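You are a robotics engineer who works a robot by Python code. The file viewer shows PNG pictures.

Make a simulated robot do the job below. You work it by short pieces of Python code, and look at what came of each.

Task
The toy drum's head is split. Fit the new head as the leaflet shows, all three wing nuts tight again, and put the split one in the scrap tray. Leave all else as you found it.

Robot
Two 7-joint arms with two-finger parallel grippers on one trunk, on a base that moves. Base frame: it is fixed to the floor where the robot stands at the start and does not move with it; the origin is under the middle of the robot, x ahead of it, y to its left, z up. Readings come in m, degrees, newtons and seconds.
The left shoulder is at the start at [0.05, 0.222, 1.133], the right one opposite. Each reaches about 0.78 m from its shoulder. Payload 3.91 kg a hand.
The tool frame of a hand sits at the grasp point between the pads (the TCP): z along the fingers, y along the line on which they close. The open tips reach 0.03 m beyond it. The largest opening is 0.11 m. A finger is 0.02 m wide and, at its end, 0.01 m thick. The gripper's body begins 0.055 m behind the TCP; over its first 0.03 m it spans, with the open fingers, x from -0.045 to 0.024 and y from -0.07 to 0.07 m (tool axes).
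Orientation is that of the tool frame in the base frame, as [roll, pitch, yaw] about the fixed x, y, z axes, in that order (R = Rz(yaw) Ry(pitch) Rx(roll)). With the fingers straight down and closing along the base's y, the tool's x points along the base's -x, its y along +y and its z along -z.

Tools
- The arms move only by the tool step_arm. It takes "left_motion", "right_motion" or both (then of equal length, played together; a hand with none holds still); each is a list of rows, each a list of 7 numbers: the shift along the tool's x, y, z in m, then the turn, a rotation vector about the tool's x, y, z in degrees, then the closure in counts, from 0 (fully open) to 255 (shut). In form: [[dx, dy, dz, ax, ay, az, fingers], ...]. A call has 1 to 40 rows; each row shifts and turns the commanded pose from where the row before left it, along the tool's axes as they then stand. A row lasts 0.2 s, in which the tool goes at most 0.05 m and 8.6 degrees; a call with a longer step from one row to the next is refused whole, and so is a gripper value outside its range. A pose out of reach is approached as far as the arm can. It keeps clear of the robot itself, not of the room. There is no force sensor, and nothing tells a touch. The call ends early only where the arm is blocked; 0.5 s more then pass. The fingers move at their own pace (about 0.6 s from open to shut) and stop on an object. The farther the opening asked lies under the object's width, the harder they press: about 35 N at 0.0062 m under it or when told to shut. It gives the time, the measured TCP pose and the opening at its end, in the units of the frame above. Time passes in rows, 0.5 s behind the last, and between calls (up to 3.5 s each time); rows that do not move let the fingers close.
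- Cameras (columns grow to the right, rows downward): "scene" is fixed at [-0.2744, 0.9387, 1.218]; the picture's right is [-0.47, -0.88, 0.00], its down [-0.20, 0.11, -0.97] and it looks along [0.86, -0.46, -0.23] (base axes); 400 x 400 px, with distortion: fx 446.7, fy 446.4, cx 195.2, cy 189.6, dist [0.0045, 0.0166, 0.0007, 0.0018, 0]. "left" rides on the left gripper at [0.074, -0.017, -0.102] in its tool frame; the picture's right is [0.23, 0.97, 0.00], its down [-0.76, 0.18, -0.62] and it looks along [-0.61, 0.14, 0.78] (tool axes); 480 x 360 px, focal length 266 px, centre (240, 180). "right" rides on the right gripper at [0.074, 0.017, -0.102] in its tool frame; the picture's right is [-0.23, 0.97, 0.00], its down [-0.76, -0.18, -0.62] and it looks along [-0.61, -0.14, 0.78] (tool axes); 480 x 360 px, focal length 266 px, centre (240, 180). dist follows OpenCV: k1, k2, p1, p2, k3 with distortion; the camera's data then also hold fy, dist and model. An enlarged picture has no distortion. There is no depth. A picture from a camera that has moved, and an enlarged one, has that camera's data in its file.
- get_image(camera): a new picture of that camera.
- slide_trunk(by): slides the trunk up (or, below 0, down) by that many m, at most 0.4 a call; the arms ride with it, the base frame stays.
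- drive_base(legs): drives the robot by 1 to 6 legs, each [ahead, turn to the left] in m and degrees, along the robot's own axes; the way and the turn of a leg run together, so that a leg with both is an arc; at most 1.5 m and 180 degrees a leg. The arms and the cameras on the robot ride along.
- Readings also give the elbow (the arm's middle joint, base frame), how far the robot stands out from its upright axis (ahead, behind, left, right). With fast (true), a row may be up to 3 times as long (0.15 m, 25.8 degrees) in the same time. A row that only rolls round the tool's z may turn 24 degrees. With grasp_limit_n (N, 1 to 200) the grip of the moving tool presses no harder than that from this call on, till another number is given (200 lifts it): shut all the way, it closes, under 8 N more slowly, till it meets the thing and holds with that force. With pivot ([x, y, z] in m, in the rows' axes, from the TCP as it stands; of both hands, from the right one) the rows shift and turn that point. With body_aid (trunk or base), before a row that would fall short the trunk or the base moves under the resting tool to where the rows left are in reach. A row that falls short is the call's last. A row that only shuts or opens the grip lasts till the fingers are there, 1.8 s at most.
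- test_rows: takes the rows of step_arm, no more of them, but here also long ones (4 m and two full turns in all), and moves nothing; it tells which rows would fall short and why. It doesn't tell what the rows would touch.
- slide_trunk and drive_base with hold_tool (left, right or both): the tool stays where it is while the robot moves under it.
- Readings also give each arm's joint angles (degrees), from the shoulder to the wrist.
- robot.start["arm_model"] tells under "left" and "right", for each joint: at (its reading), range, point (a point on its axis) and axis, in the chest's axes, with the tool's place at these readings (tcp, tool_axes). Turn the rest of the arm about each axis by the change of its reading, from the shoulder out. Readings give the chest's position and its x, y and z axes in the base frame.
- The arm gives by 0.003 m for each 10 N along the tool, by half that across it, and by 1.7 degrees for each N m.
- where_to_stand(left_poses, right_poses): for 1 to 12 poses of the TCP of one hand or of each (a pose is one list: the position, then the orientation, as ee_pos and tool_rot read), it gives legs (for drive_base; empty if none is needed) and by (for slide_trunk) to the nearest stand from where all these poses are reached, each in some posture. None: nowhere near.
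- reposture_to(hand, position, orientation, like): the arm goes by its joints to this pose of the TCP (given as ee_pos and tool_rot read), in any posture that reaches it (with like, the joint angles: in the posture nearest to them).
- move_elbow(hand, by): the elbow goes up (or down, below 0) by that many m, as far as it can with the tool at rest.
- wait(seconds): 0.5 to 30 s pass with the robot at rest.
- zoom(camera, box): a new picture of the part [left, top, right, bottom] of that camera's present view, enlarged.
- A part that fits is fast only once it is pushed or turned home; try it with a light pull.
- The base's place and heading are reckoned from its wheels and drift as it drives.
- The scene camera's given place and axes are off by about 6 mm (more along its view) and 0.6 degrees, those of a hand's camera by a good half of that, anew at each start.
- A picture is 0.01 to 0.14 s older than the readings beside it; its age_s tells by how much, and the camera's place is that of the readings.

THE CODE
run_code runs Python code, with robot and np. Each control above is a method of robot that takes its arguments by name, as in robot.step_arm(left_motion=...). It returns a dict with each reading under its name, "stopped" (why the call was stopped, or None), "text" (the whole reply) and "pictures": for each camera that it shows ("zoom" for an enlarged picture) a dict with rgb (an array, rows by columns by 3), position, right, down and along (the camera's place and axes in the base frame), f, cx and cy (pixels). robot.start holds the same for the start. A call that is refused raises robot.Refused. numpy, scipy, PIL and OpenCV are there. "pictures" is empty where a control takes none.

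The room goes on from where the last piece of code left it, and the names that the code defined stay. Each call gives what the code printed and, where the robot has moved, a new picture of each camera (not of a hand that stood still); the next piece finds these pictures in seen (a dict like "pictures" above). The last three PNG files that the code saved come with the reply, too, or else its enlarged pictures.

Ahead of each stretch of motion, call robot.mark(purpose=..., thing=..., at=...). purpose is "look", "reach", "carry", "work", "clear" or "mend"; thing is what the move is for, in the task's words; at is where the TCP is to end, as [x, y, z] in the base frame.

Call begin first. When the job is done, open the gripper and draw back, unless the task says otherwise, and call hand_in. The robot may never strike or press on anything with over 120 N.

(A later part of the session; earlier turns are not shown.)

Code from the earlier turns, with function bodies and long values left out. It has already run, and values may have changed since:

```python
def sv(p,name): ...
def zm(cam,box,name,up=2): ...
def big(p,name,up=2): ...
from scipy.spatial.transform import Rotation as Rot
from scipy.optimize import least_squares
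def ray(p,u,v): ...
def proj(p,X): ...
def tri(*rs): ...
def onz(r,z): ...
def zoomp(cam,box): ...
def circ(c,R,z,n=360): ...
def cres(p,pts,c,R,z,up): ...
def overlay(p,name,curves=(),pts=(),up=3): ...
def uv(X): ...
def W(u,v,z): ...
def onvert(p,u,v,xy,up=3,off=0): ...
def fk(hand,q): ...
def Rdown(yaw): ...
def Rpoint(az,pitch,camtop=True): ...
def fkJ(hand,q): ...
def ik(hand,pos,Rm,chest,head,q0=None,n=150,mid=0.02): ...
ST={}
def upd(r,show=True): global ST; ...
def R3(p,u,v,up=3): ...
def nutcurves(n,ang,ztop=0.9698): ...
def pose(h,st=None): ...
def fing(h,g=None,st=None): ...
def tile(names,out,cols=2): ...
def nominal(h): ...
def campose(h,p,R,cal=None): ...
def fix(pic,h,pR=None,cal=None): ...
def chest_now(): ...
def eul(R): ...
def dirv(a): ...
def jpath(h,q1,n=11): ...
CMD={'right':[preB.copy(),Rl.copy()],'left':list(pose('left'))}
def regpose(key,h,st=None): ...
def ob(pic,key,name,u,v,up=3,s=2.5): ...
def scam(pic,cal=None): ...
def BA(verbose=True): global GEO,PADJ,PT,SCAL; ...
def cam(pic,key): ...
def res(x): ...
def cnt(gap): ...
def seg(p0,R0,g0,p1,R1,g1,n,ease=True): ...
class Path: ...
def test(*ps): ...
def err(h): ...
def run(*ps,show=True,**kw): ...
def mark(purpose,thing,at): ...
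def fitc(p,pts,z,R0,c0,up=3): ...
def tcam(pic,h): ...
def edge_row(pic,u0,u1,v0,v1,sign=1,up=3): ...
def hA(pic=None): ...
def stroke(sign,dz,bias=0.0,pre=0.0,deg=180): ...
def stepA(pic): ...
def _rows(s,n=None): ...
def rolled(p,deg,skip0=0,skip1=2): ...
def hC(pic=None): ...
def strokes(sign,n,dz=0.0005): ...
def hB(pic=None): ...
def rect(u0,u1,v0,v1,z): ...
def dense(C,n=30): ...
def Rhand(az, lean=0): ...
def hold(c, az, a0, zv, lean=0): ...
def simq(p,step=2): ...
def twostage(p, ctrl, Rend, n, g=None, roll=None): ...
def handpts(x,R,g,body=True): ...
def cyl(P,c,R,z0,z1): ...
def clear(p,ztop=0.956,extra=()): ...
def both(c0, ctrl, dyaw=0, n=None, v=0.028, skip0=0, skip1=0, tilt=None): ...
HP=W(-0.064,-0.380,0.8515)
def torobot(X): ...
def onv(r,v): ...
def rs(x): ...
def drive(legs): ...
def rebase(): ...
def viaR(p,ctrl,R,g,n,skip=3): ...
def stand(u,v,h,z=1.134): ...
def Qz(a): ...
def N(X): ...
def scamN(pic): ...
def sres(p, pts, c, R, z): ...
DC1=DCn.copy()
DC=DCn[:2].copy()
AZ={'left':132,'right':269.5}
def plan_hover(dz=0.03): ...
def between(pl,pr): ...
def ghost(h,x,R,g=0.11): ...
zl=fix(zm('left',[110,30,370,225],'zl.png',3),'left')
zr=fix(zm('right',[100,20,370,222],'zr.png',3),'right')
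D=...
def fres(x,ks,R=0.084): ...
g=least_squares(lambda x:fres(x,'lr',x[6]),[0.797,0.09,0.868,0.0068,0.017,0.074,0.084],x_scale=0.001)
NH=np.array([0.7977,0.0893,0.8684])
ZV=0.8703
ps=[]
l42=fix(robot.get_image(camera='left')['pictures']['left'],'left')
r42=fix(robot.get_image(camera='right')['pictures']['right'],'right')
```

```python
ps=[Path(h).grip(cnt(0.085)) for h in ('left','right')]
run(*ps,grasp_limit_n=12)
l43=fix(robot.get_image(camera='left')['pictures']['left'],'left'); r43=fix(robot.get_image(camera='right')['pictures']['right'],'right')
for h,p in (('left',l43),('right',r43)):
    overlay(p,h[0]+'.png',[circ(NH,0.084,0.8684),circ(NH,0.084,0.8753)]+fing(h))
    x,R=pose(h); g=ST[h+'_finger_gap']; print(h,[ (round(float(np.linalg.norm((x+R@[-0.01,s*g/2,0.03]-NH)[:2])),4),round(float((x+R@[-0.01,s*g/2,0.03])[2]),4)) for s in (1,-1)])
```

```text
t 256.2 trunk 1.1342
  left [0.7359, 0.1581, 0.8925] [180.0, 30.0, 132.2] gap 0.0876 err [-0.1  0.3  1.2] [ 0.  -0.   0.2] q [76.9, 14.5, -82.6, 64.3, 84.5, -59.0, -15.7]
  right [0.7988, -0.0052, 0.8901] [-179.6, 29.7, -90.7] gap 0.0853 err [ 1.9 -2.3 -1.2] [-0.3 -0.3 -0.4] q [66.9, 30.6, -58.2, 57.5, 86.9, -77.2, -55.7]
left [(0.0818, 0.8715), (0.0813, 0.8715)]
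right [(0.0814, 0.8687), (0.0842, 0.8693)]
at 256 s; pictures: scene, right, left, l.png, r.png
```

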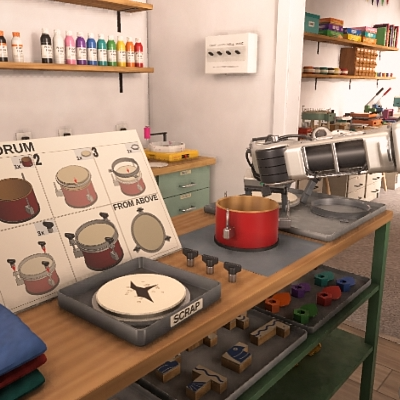

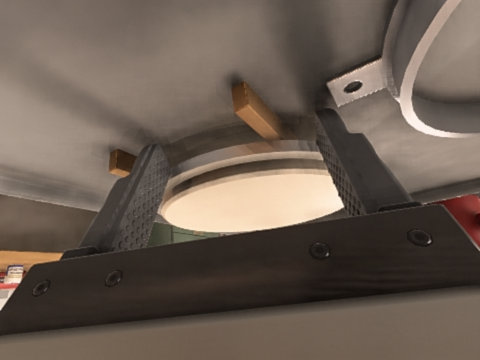

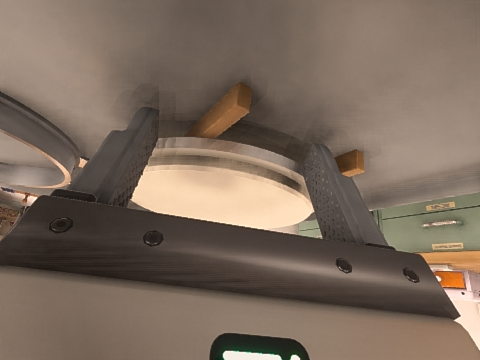

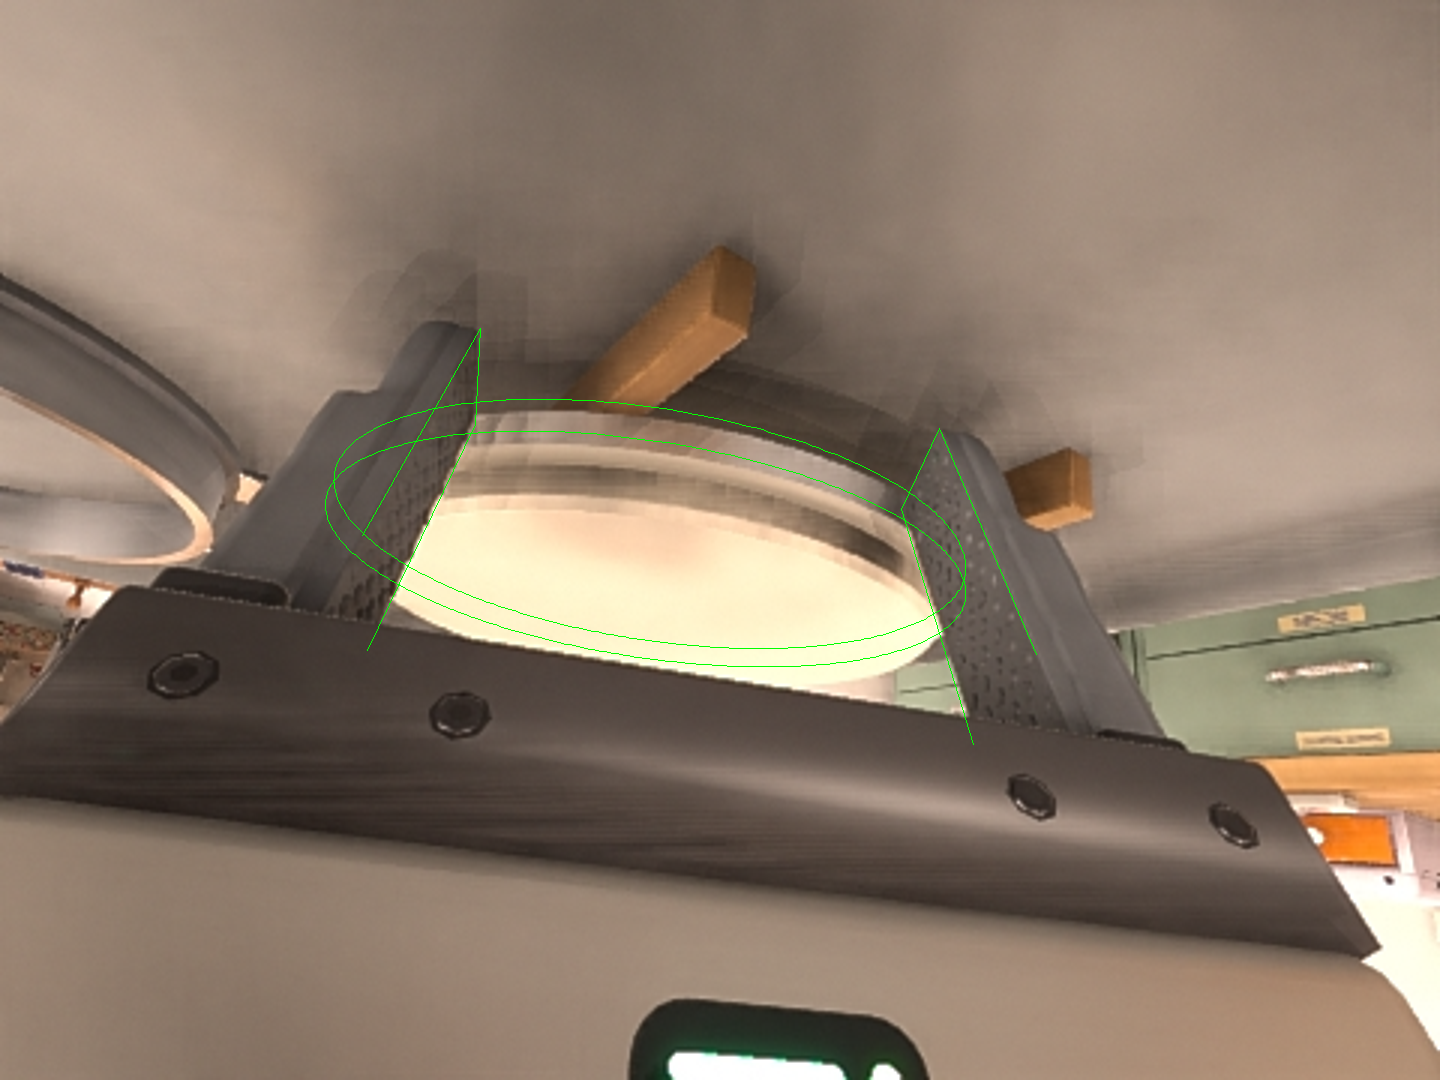

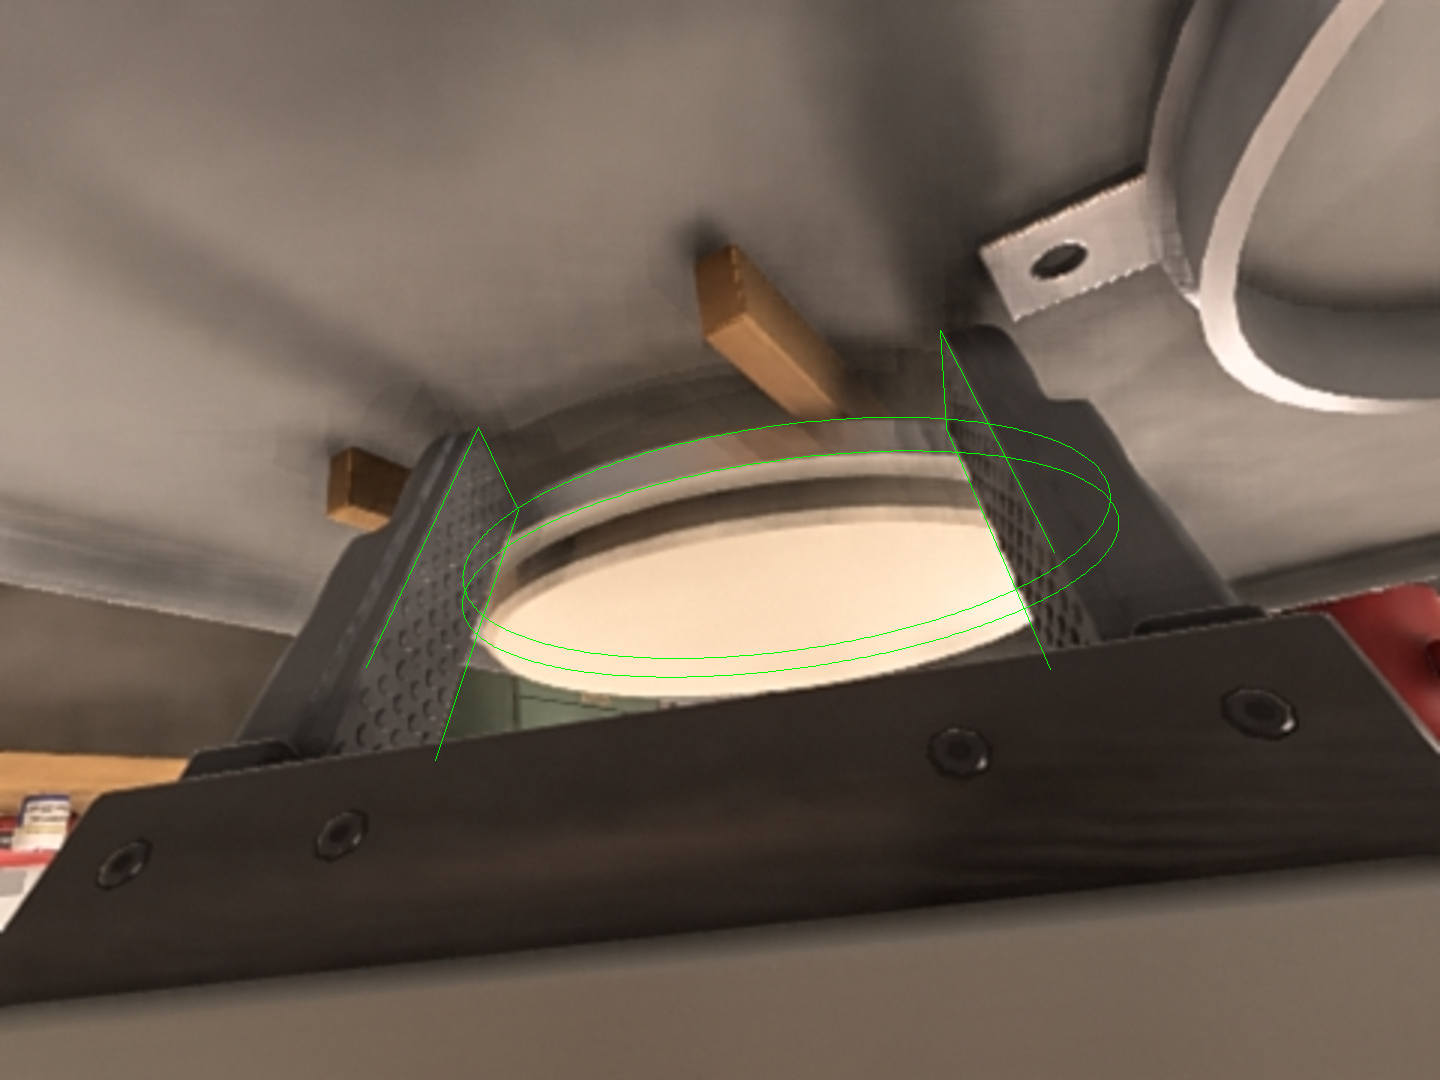

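```python
mark('carry','new head',hold(DC1,118,0.072,0.9305,30)[0])
ch=dirv(110.75)
pl=Path('left'); pr=Path('right')
pl.to(CMD['left'][0]-0.0021*ch,n=1); pr.to(CMD['right'][0]+0.0019*ch,n=1)
for p in (pl,pr):
    p.to(p.p,n=1); p.to(p.p+[0,0,0.016],n=3)
run(pl,pr,grasp_limit_n=12)
l44=fix(robot.get_image(camera='left')['pictures']['left'],'left'); r44=fix(robot.get_image(camera='right')['pictures']['right'],'right')
zl=fix(zm('left',[110,100,370,250],'zl.png',3),'left'); zr=fix(zm('right',[110,100,370,250],'zr.png',3),'right')
```

```text
t 257.6 trunk 1.1342
  left [0.7375, 0.1578, 0.9082] [-179.9, 29.8, 132.6] gap 0.086 err [0.7 2.  0.9] [0.1 0.2 0.6] q [78.3, 14.5, -81.9, 64.9, 84.8, -60.9, -14.7]
  right [0.7993, -0.004, 0.9056] [-179.6, 29.7, -91.1] gap 0.0852 err [ 3.1 -2.9 -1.7] [-0.3 -0.3 -0.8] q [68.2, 30.9, -57.7, 58.5, 86.9, -78.7, -54.1]
at 258 s; pictures: scene, right, left, zl.png, zr.png
```

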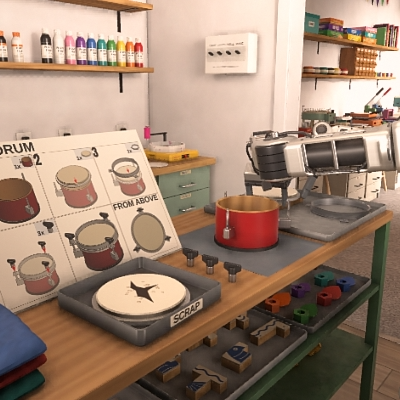

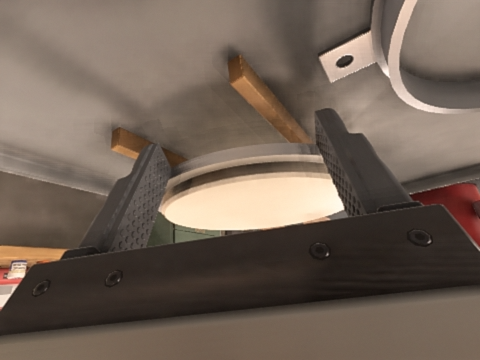

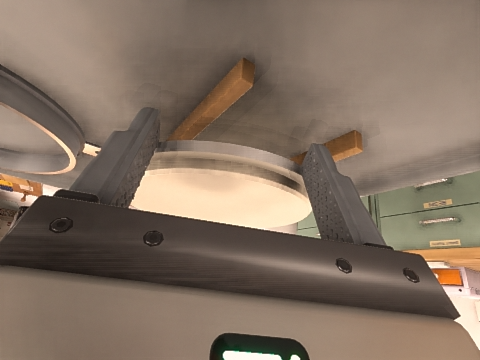

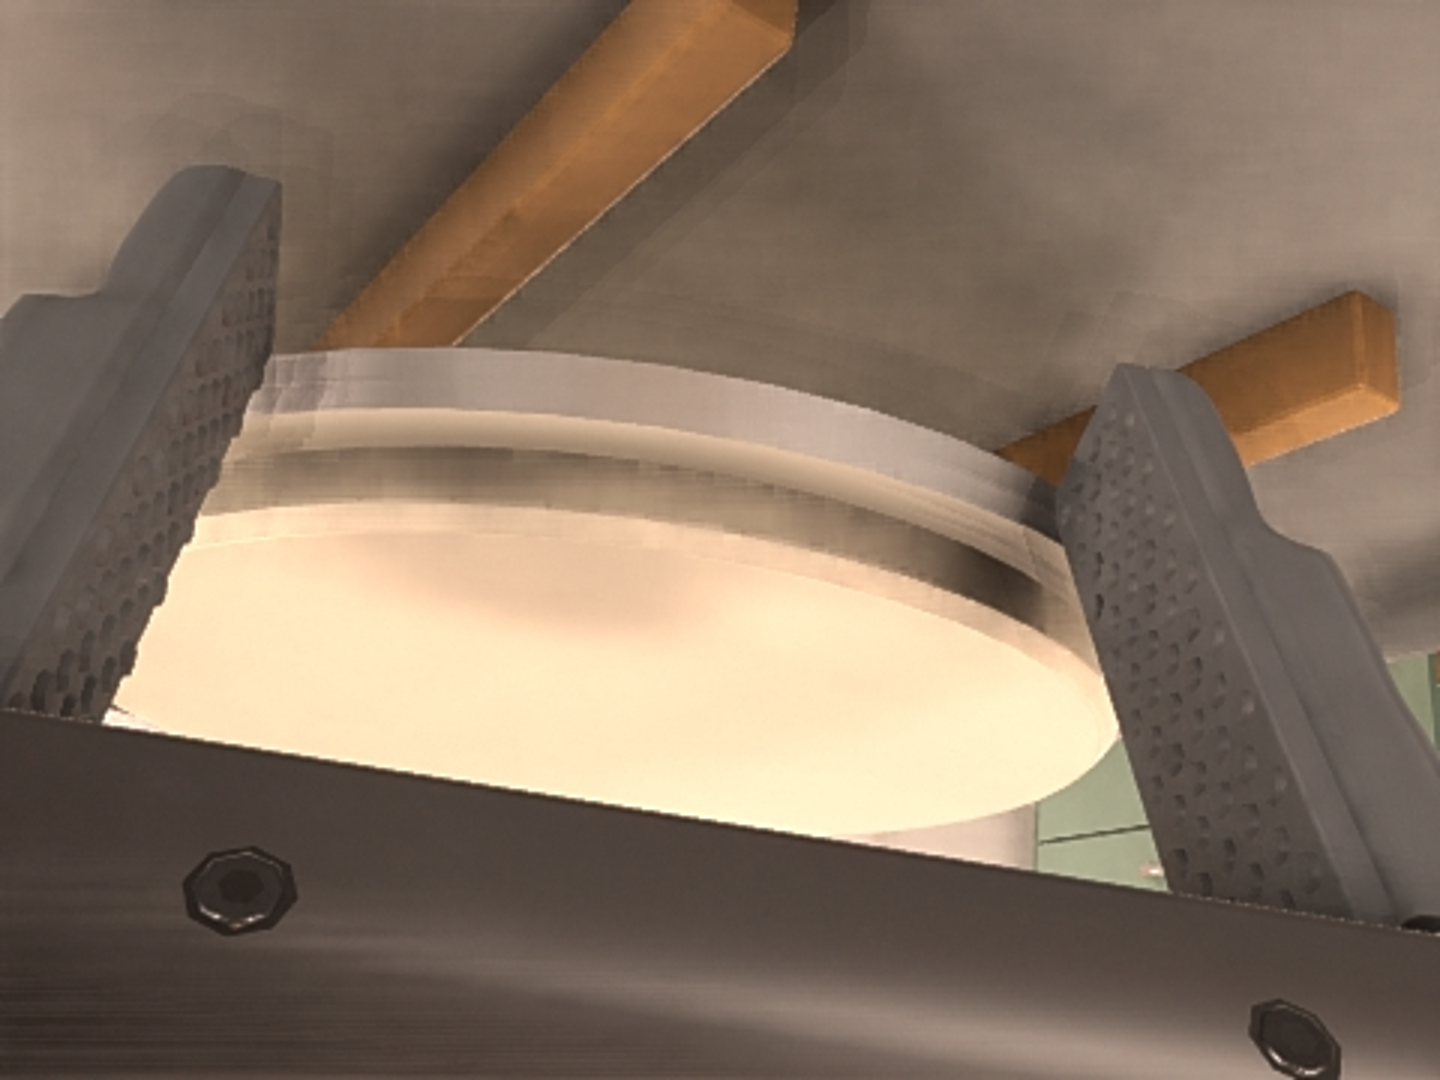

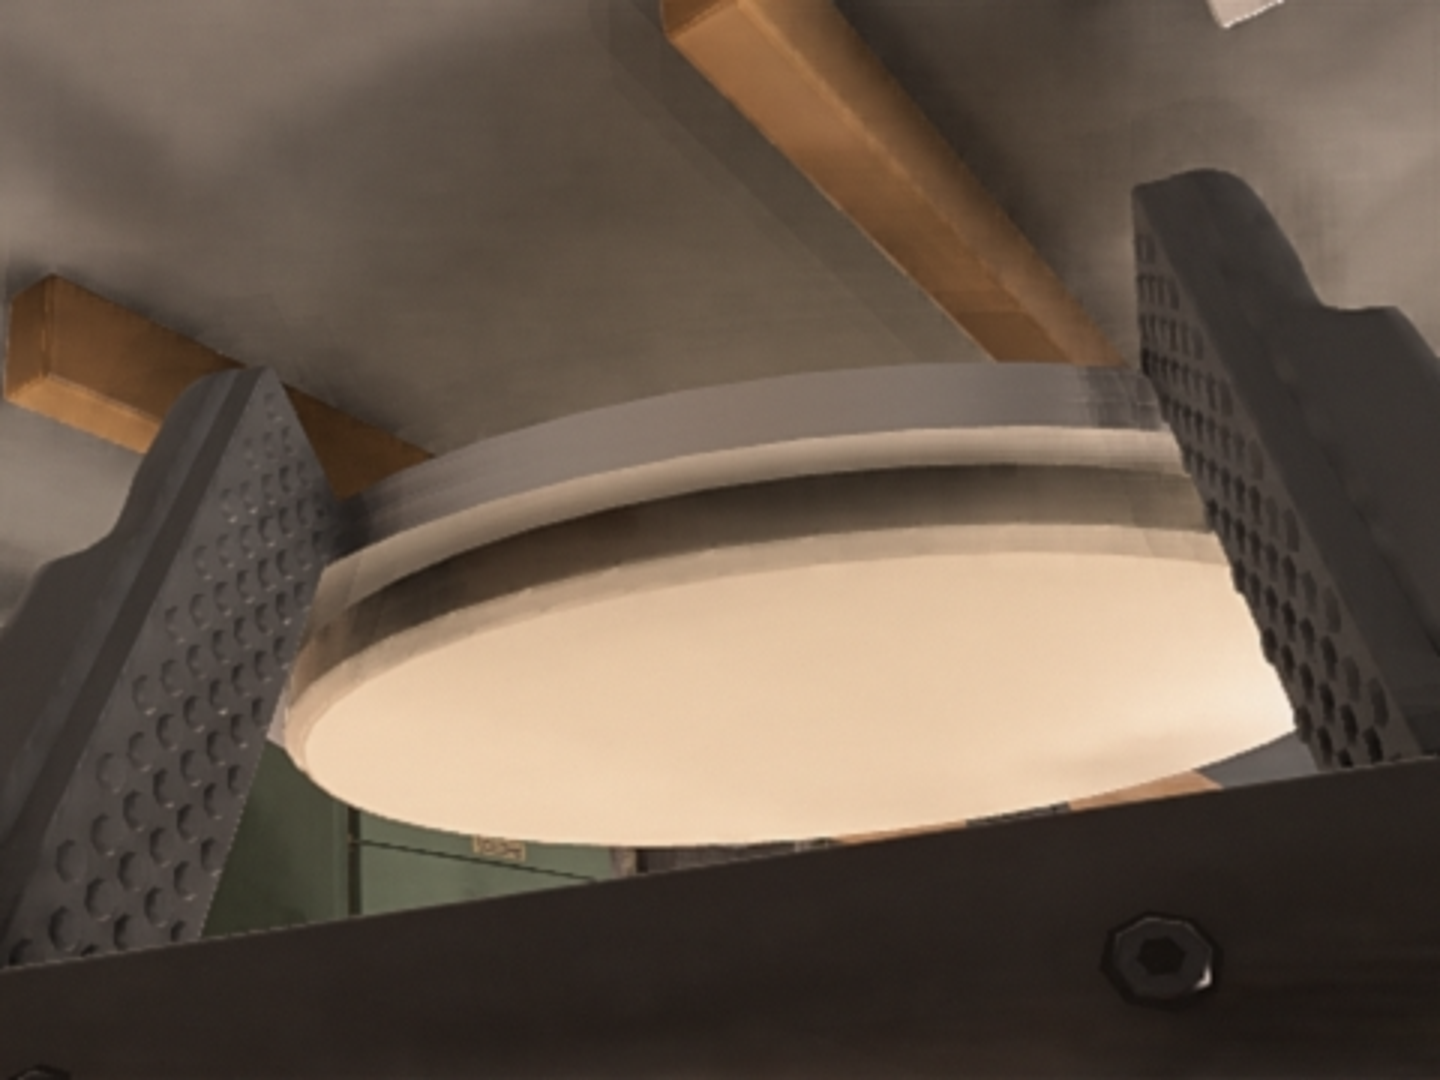

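```python
DH={'l':(zl,{'bot':[(290,353),(400,347),(560,353),(720,373),(880,410),(1000,456),(1050,484)],'top':[(290,411),(400,407),(560,414),(720,436),(880,474),(1000,518),(1050,543)],
 'far':[(880,833),(980,817),(1060,787)],'near':[(200,547),(320,533),(460,531),(600,543),(760,568),(900,601)]}),
 'r':(zr,{'bot':[(350,493),(460,443),(600,408),(780,375),(960,362),(1130,369)],'top':[(350,554),(460,510),(600,472),(780,440),(960,426),(1130,430)],
 'far':[(340,790),(420,823),(560,842),(720,845),(1100,797),(1200,770)],'near':[(440,645),(560,606),(720,572),(900,555),(1060,552),(1220,565)]})}
D=DH
for ks in ('l','r','lr'):
    g=least_squares(lambda x:fres(np.r_[x,0.007,0.0159,0.0742],ks),[0.8,0.09,0.885],x_scale=0.001); print(ks,g.x.round(4),np.abs(g.fun).max().round(1),g.fun.std().round(2))
    if ks!='lr':
        h={'l':'left','r':'right'}[ks]; x,R=pose(h); globals()['HT_'+h]=R.T@(g.x-x); print('  in tool',globals()['HT_'+h].round(4))
c0=g.x.copy()
tgt=np.r_[DC1[:2],0.957]
pl,pr=both(c0,[c0+[0,0,0.13],np.r_[c0[:2]*0.8+tgt[:2]*0.2,1.0],np.r_[tgt[:2]*0.95+c0[:2]*0.05,1.0],tgt+[0,0,0.05],tgt],dyaw=-15,n=20,skip0=2,skip1=3)
print(clear(pl,0.945),clear(pr,0.945)); test(pl,pr); simq(pl,5); simq(pr,5)
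d=Path('left'); d.p=c0.copy(); d.via([c0+[0,0,0.13],np.r_[c0[:2]*0.8+tgt[:2]*0.2,1.0],np.r_[tgt[:2]*0.95+c0[:2]*0.05,1.0],tgt+[0,0,0.05],tgt],n=20)
print([(round(float(np.linalg.norm(q[0][:2]-DC)),3),round(float(q[0][2]),3)) for q in d.pts])
```

```text
l [0.8097 0.0873 0.8828] 2.6 1.24
  in tool [-0.0748  0.0055  0.0721]
r [0.8043 0.0945 0.8827] 4.0 1.74
  in tool [-0.0743 -0.0026  0.0688]
lr [0.8054 0.0894 0.885 ] 6.6 1.69
[27, 33, 45, 58, 73, 81, 91, 78, 59, 46, 40, 38, 45, 44, 42, 40, 36, 28, 18, 8] [270, 269, 264, 255, 241, 223, 201, 178, 155, 132, 110, 91, 75, 63, 46, 34, 28, 27, 16, 6]
20 rows: every row is in reach
0 [ 78.  14. -79.  65.  84. -63. -15.] 0.0 tip [0.747 0.145 0.893] r 0.256 cam [0.651 0.252 0.972] elb [0.425 0.374 1.077]
5 [ 81.  22. -69.  74.  86. -75. -18.] 0.0 tip [0.72  0.183 0.973] r 0.21 cam [0.631 0.296 1.052] elb [0.408 0.41  1.098]
10 [ 79.  43. -64.  90.  95. -82. -27.] 0.0 tip [0.64  0.281 0.994] r 0.084 cam [0.562 0.402 1.073] elb [0.331 0.49  1.097]
15 [ 74.  62. -59.  96. 105. -85. -43.] 0.0 tip [0.564 0.375 0.991] r 0.039 cam [0.497 0.502 1.069] elb [0.242 0.532 1.1  ]
19 [ 66.  69. -58.  98. 106. -82. -52.] 0.0 tip [0.537 0.407 0.953] r 0.081 cam [0.471 0.535 1.032] elb [0.204 0.539 1.094]
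0 [ 69.  31. -57.  60.  87. -80. -53.] 0.0 tip [0.796 0.014 0.893] r 0.391 cam [ 0.795 -0.129  0.972] elb [ 0.554 -0.251  1.05 ]
5 [ 75.  33. -58.  74.  88. -84. -34.] 0.0 tip [0.76  0.049 0.973] r 0.342 cam [ 0.749 -0.094  1.052] elb [ 0.559 -0.259  1.078]
10 [ 80.  27. -66.  92.  83. -79.  -4.] 0.0 tip [0.668 0.144 0.994] r 0.214 cam [0.645 0.003 1.073] elb [ 0.569 -0.225  1.093]
15 [ 85.  13. -76.  97.  75. -76.  23.] 0.0 tip [0.581 0.236 0.991] r 0.103 cam [0.545 0.097 1.069] elb [ 0.572 -0.15   1.114]
19 [ 84.   7. -82.  96.  70. -72.  30.] 0.0 tip [0.551 0.268 0.953] r 0.076 cam [0.512 0.13  1.032] elb [ 0.567 -0.12   1.106]
[(0.337, 0.897), (0.335, 0.912), (0.332, 0.929), (0.324, 0.948), (0.31, 0.964), (0.29, 0.977), (0.267, 0.985), (0.243, 0.991), (0.217, 0.994), (0.19, 0.997), (0.164, 0.998), (0.138, 0.999), (0.112, 0.999), (0.087, 0.998), (0.064, 0.997), (0.043, 0.994), (0.023, 0.99), (0.008, 0.982), (0.001, 0.969), (0.0, 0.957)]
at 258 s; pictures: scene
```

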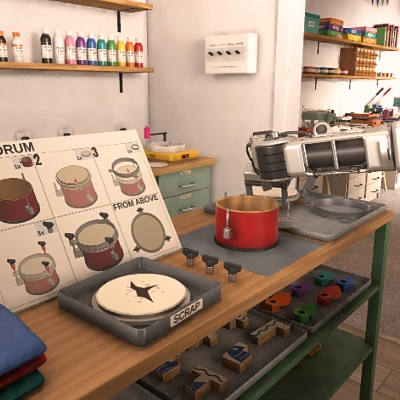

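```python
def tres(p,pts,c,n,R,h):
    out=[]
    for q in pts:
        o,d=R3(p,*q); c1=c+h*n; X=o+d*((c1-o)@n)/(d@n); out.append(1000*(np.linalg.norm(X-c1)-R)*abs(d@n))
    return out
def nrm(a,b): n=np.array([a,b,1.]); return n/np.linalg.norm(n)
def hres(x,D,ks):
    out=[]; n=nrm(x[3],x[4])
    for k in ks:
        p,d=D[k]
        for key,R,h in (('bot',0.084,0),('top',0.084,0.007),('far',0.0742,0.0159),('near',0.0742,0.0159)):
            if key in d: out+=tres(p,d[key],x[:3],n,R,h)
    return np.array(out)
for ks in ('l','r','lr'):
    g=least_squares(hres,[0.8,0.09,0.885,0,0],x_scale=[0.001]*3+[0.01]*2,args=(DH,ks)); print(ks,g.x[:3].round(4),'normal tilt',np.degrees(g.x[3:]).round(2),np.abs(g.fun).max().round(2),g.fun.std().round(2))
    c=g.x[:3]; n=nrm(*g.x[3:])
    for h in ('left','right'):
        if h[0] in ks:
            x,R=pose(h); gp=ST[h+'_finger_gap']
            for s in (1,-1):
                v=x+R@[-0.01,s*gp/2,0.03]-c; print('   ',h,s,'r',np.linalg.norm(v-(v@n)*n).round(4),'h',(v@n).round(4),'az',np.degrees(np.arctan2(v[1],v[0])).round(0))
gH=g.x.copy()
```

```text
l [0.8004 0.0882 0.8863] normal tilt [1.98 1.55] 0.23 0.11
    left 1 r 0.0826 h 0.0024 az 101.0
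    left -1 r 0.082 h -0.0012 az 164.0
r [0.8007 0.0906 0.8838] normal tilt [2.02 0.58] 0.29 0.1
    right 1 r 0.0824 h -0.0018 az -122.0
    right -1 r 0.0833 h 0.0017 az -60.0
lr [0.8015 0.0877 0.8849] normal tilt [2.02 0.85] 0.75 0.29
    left 1 r 0.0834 h 0.0028 az 101.0
    left -1 r 0.0832 h -0.0001 az 164.0
    right 1 r 0.0804 h -0.0032 az -123.0
    right -1 r 0.0804 h 0.0003 az -59.0
at 258 s; pictures: none, as the robot has not moved
```

```python
c0=np.array([0.8008,0.0890,0.8849]); n=nrm(*gH[3:])
rvt=np.degrees(Rot.from_matrix(Qz(-15)@Rot.from_rotvec(np.cross(n,[0,0,1])).as_matrix()).as_rotvec()); print(rvt)
tgt=np.r_[DC1[:2],0.959]
pl,pr=both(c0,[c0+[0,0,0.125],np.r_[c0[:2]*0.8+tgt[:2]*0.2,0.995],np.r_[tgt[:2]*0.95+c0[:2]*0.05,0.995],tgt+[0,0,0.045],tgt],dyaw=0,tilt=rvt,n=22,skip0=2,skip1=3)
print(clear(pl,0.945),clear(pr,0.945))
run(pl,pr,grasp_limit_n=12)
l45=fix(robot.get_image(camera='left')['pictures']['left'],'left'); r45=fix(robot.get_image(camera='right')['pictures']['right'],'right')
zl=fix(zm('left',[110,60,370,255],'zl.png',3),'left'); zr=fix(zm('right',[110,60,370,255],'zr.png',3),'right')
zs=scamN(zm('scene',[200,170,296,266],'zs.png',3))
```

```text
[  0.5779  -2.1131 -14.9982]
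[26, 31, 40, 51, 63, 73, 81, 89, 72, 54, 41, 38, 33, 38, 38, 37, 36, 34, 30, 24, 17, 9] [271, 270, 266, 259, 248, 232, 214, 194, 173, 152, 131, 111, 92, 76, 63, 52, 37, 27, 22, 21, 16, 8]
t 262.5 trunk 1.1357
  left [0.5328, 0.4219, 0.9797] [177.6, 30.6, 117.0] gap 0.086 err [-0.8  2.1 -0.4] [0.1 0.  1.2] q [72.2, 70.8, -66.6, 98.6, 107.9, -76.3, -52.5]
  right [0.5532, 0.2497, 0.9783] [-177.6, 30.6, -105.0] gap 0.0853 err [ 2.8 -3.2 -1.6] [-0.2  0.  -0.7] q [74.2, 5.3, -72.0, 96.6, 59.8, -81.2, 26.1]
at 262 s; pictures: scene, right, left, zl.png, zr.png, zs.png
```

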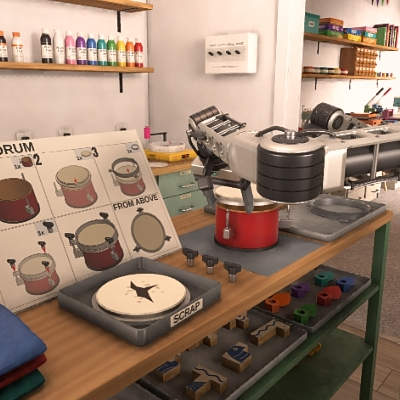

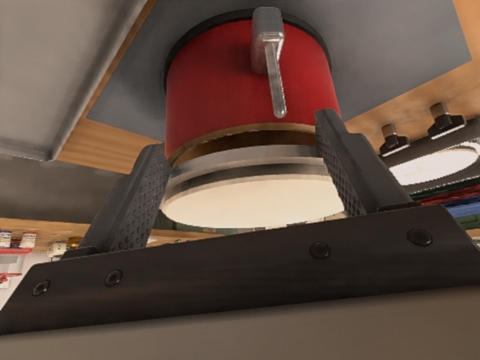

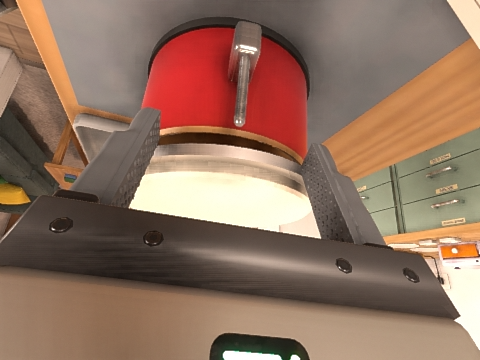

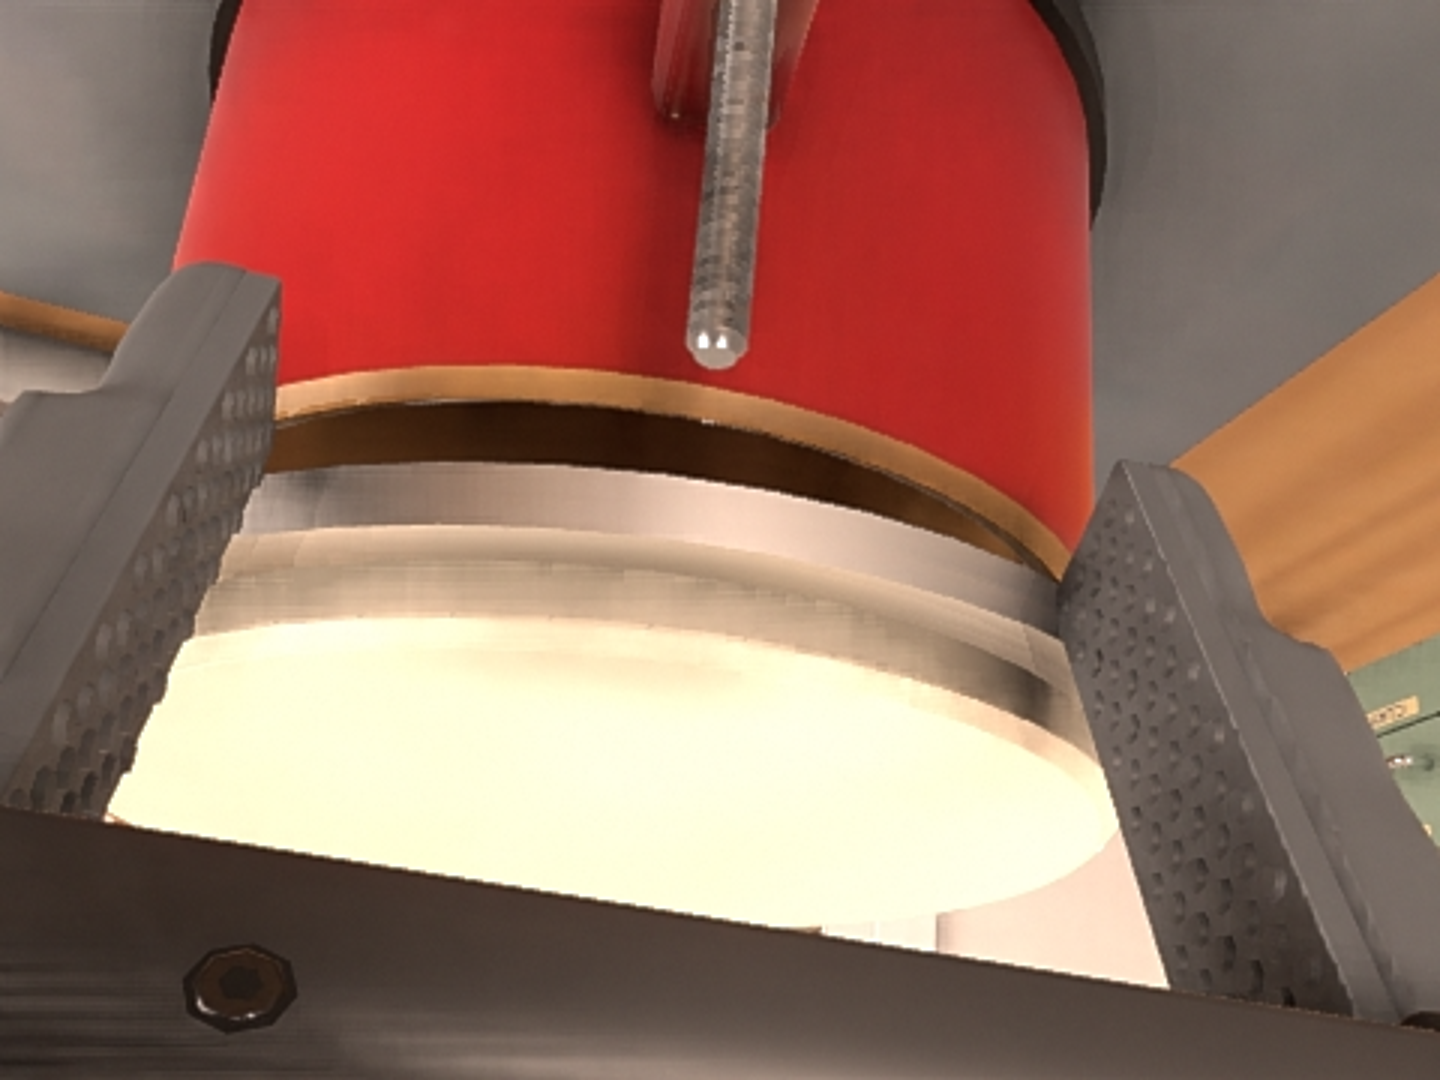

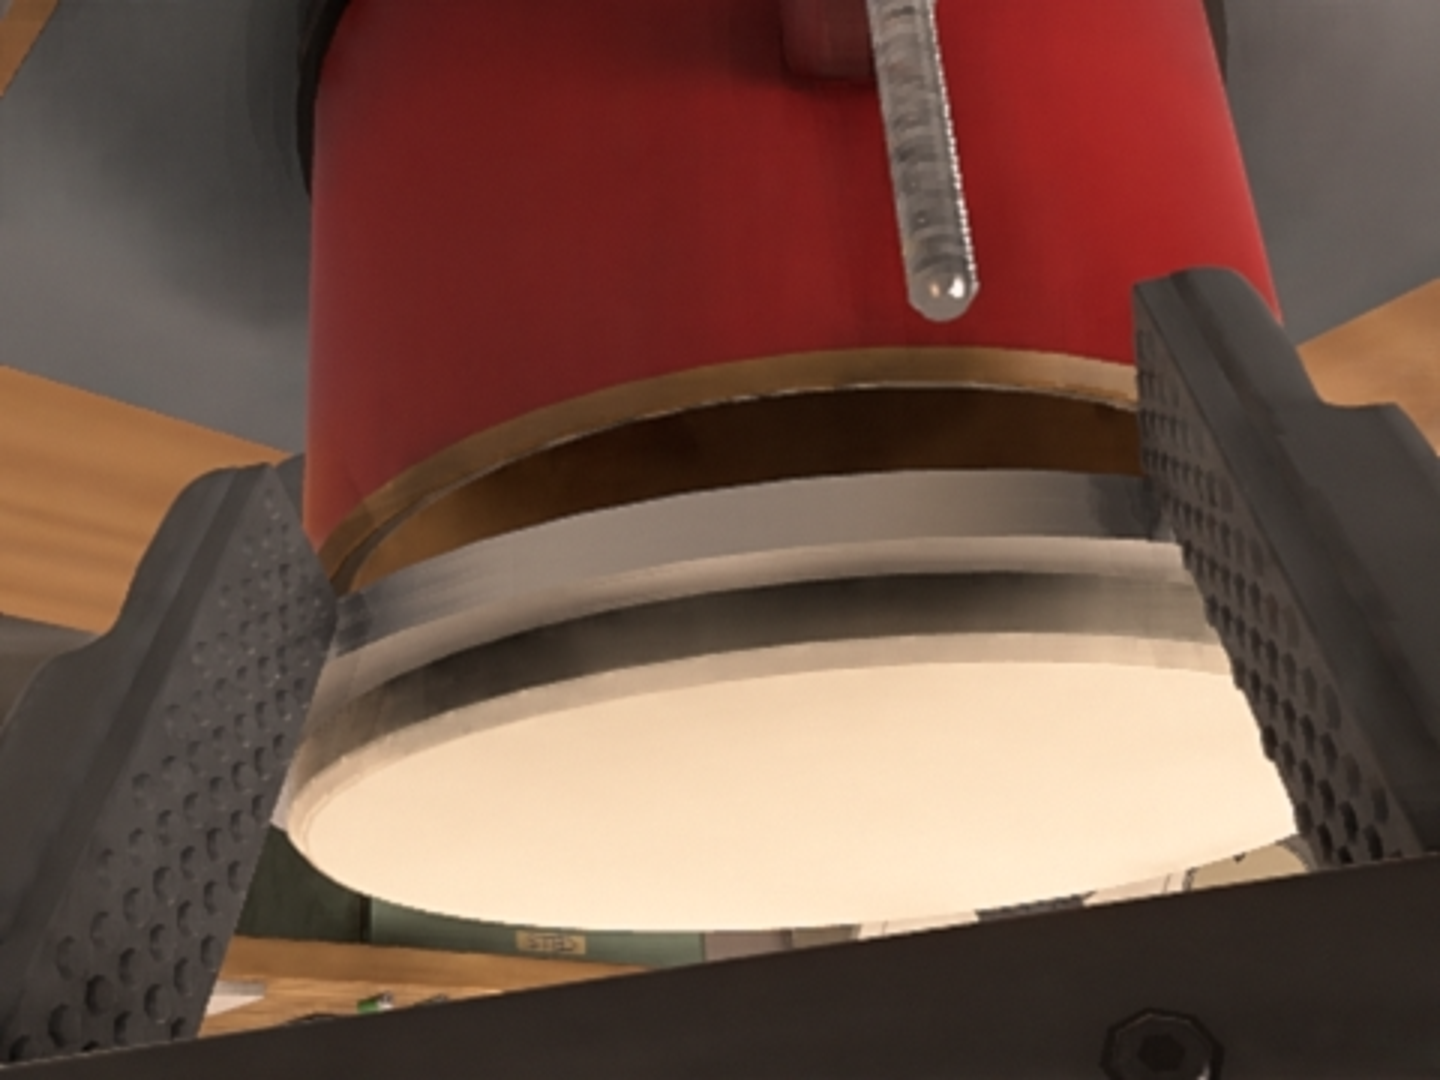

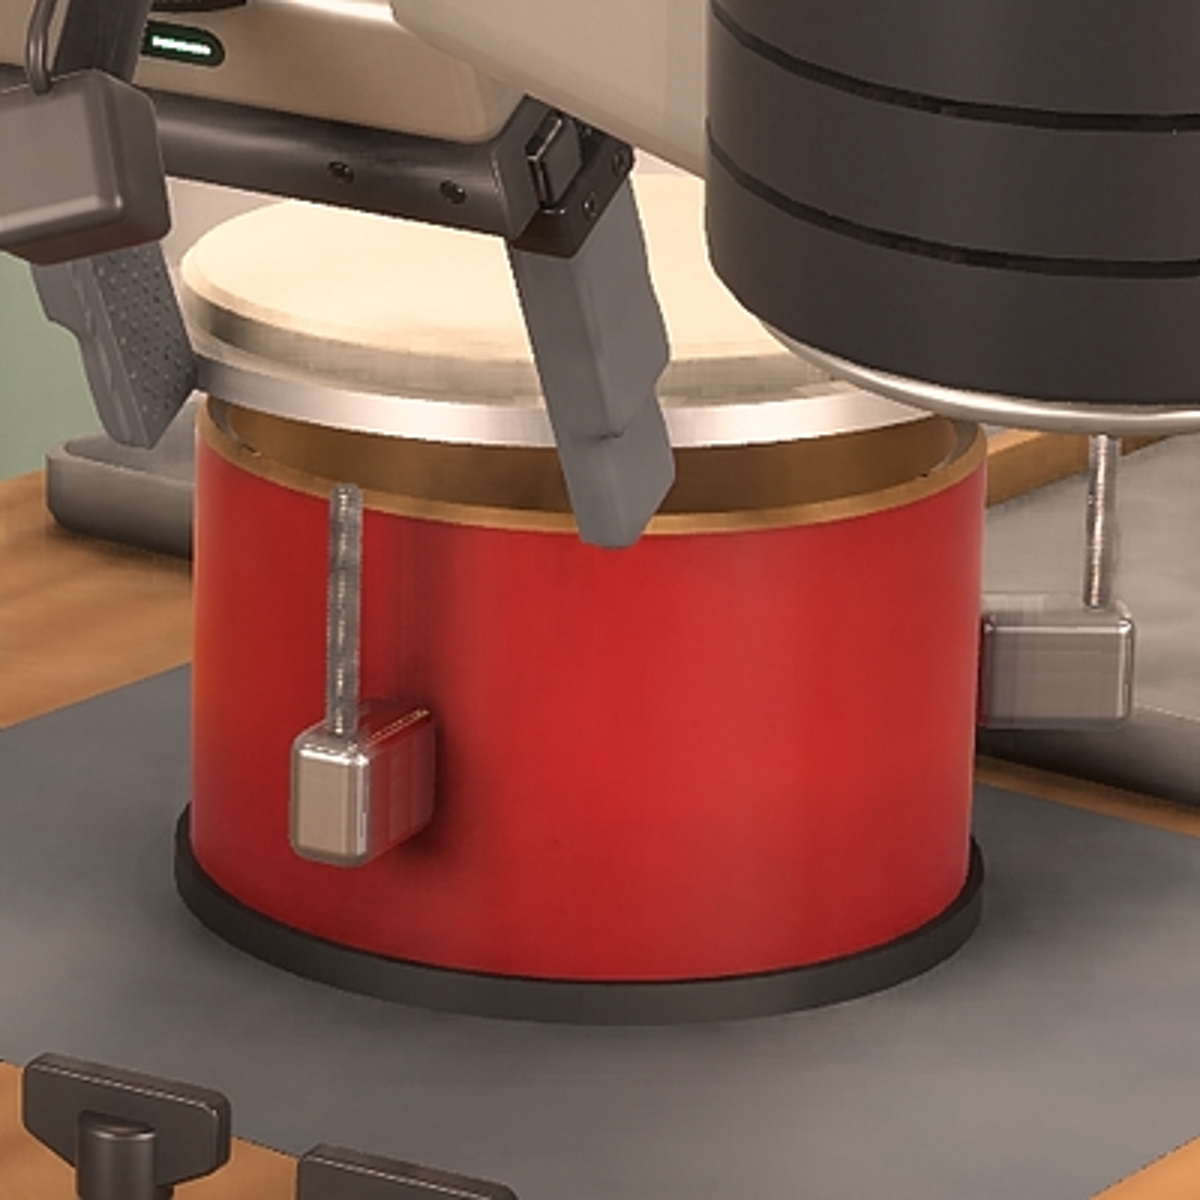

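```python
DH2={'l':(zl,{'bot':[(270,474),(400,462),(560,465),(720,481),(880,514),(1000,556),(1050,580)],'top':[(250,537),(400,524),(560,528),(720,546),(880,578),(1000,619),(1055,643)],'far':[(840,923),(960,909),(1060,880)],'near':[(320,649),(480,645),(640,655)]}),
'r':(zr,{'bot':[(345,596),(460,548),(600,508),(780,480),(960,469),(1135,476)],'top':[(340,658),(460,612),(600,574),(780,545),(960,535),(1140,541)],'far':[(340,876),(420,908),(560,927),(720,930),(1100,891),(1200,864)],'near':[(440,748),(560,711),(720,679),(900,664),(1060,662),(1220,675)]})}
SH={'l':(zl,[(280,387),(380,371),(500,365),(640,374),(780,399),(900,440),(1000,494),(1065,546)],[(240,15),(180,255),(1088,150),(1093,480)]),
'r':(zr,[(330,540),(400,480),(520,421),(660,377),(820,352),(960,346),(1060,353),(1130,365)],[(316,110),(304,480),(1208,10),(1280,310)])}
def silres(p,pts,c,R):
    out=[]
    for q in pts:
        o,d=R3(p,*q); e=d[:2]/np.linalg.norm(d[:2]); w=c[:2]-o[:2]; out.append(1000*(abs(e[0]*w[1]-e[1]*w[0])-R))
    return out
def shres(x,SH,ks,R=0.075):
    return np.concatenate([tres(SH[k][0],SH[k][1],x[:3],np.array([0,0,1.]),R,0)+silres(SH[k][0],SH[k][2],x,R) for k in ks])
for ks in ('l','r','lr'):
    g=least_squares(hres,[0.579,0.339,0.959,0,0],x_scale=[0.001]*3+[0.01]*2,args=(DH2,ks)); 
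    s=least_squares(shres,[0.579,0.339,0.941],x_scale=0.001,args=(SH,ks))
    print(ks,'head',g.x[:3].round(4),np.degrees(g.x[3:]).round(2),g.fun.std().round(2),'shell',s.x.round(4),s.fun.std().round(2),'diff',((g.x[:3]-s.x)*1000).round(1))
s=least_squares(lambda x:shres(x,SH,'lr',x[3]),[0.579,0.339,0.941,0.075],x_scale=0.001); print(s.x.round(4),s.fun.round(1))
print('stud A',tri(R3(zl,717,354),R3(zs,346,488)),onz(R3(zl,717,354),0.9524).round(4),'B',onz(R3(zr,942,303),0.9524).round(4))
```

```text
l head [0.5795 0.3388 0.9584] [1.38 0.28] 0.13 shell [0.5801 0.3364 0.9407] 0.16 diff [-0.6  2.4 17.7]
r head [0.5783 0.3398 0.958 ] [1.43 0.48] 0.14 shell [0.5789 0.3394 0.9402] 0.16 diff [-0.7  0.5 17.8]
lr head [0.5784 0.3382 0.9586] [1.54 0.56] 0.21 shell [0.5788 0.3377 0.9416] 0.44 diff [-0.4  0.4 17. ]
[0.5787 0.3377 0.9412 0.0744] [-0.4 -0.6 -0.4 -0.2  0.1 -0.  -0.1  0.2 -0.2 -0.6  0.2  0.4 -0.1 -0.1 -0.   0.3  0.3  0.4  0.4  0.3 -0.5 -0.1  0.7  0.1]
stud A (array([0.533, 0.421, 0.951]), [0.0001, 0.0001]) [0.5317 0.423  0.9524] B [0.5289 0.2523 0.9524]
at 262 s; pictures: none, as the robot has not moved
```

```python
c0=np.array([0.5787,0.3388,0.9584]); c1=c0+[0.0005,-0.0008,-0.029]
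pl,pr=both(c0,[c0+[0.0005,-0.0008,-0.004],c1+[0,0,0.01],c1],tilt=[0.4,-1.4,0],n=8,skip1=5)
run(pl,pr,grasp_limit_n=12)
zl=fix(zm('left',[110,60,370,255],'zl.png',3),'left'); zr=fix(zm('right',[110,60,370,255],'zr.png',3),'right')
zs=scamN(zm('scene',[200,170,296,266],'zs.png',3))
```

```text
t 264.3 trunk 1.1357
  left [0.5323, 0.4219, 0.949] [175.9, 30.9, 115.9] gap 0.0859 err [-1.3  3.  -1.6] [ 0. -0.  1.] q [68.1, 71.6, -67.6, 99.6, 106.2, -70.8, -54.7]
  right [0.5547, 0.2495, 0.9492] [-175.9, 30.9, -104.2] gap 0.0853 err [ 4.3 -2.4 -0.4] [-0.7 -0.1 -0.8] q [71.2, 6.0, -74.9, 97.2, 55.4, -78.3, 26.4]
at 264 s; pictures: scene, right, left, zl.png, zr.png, zs.png
```

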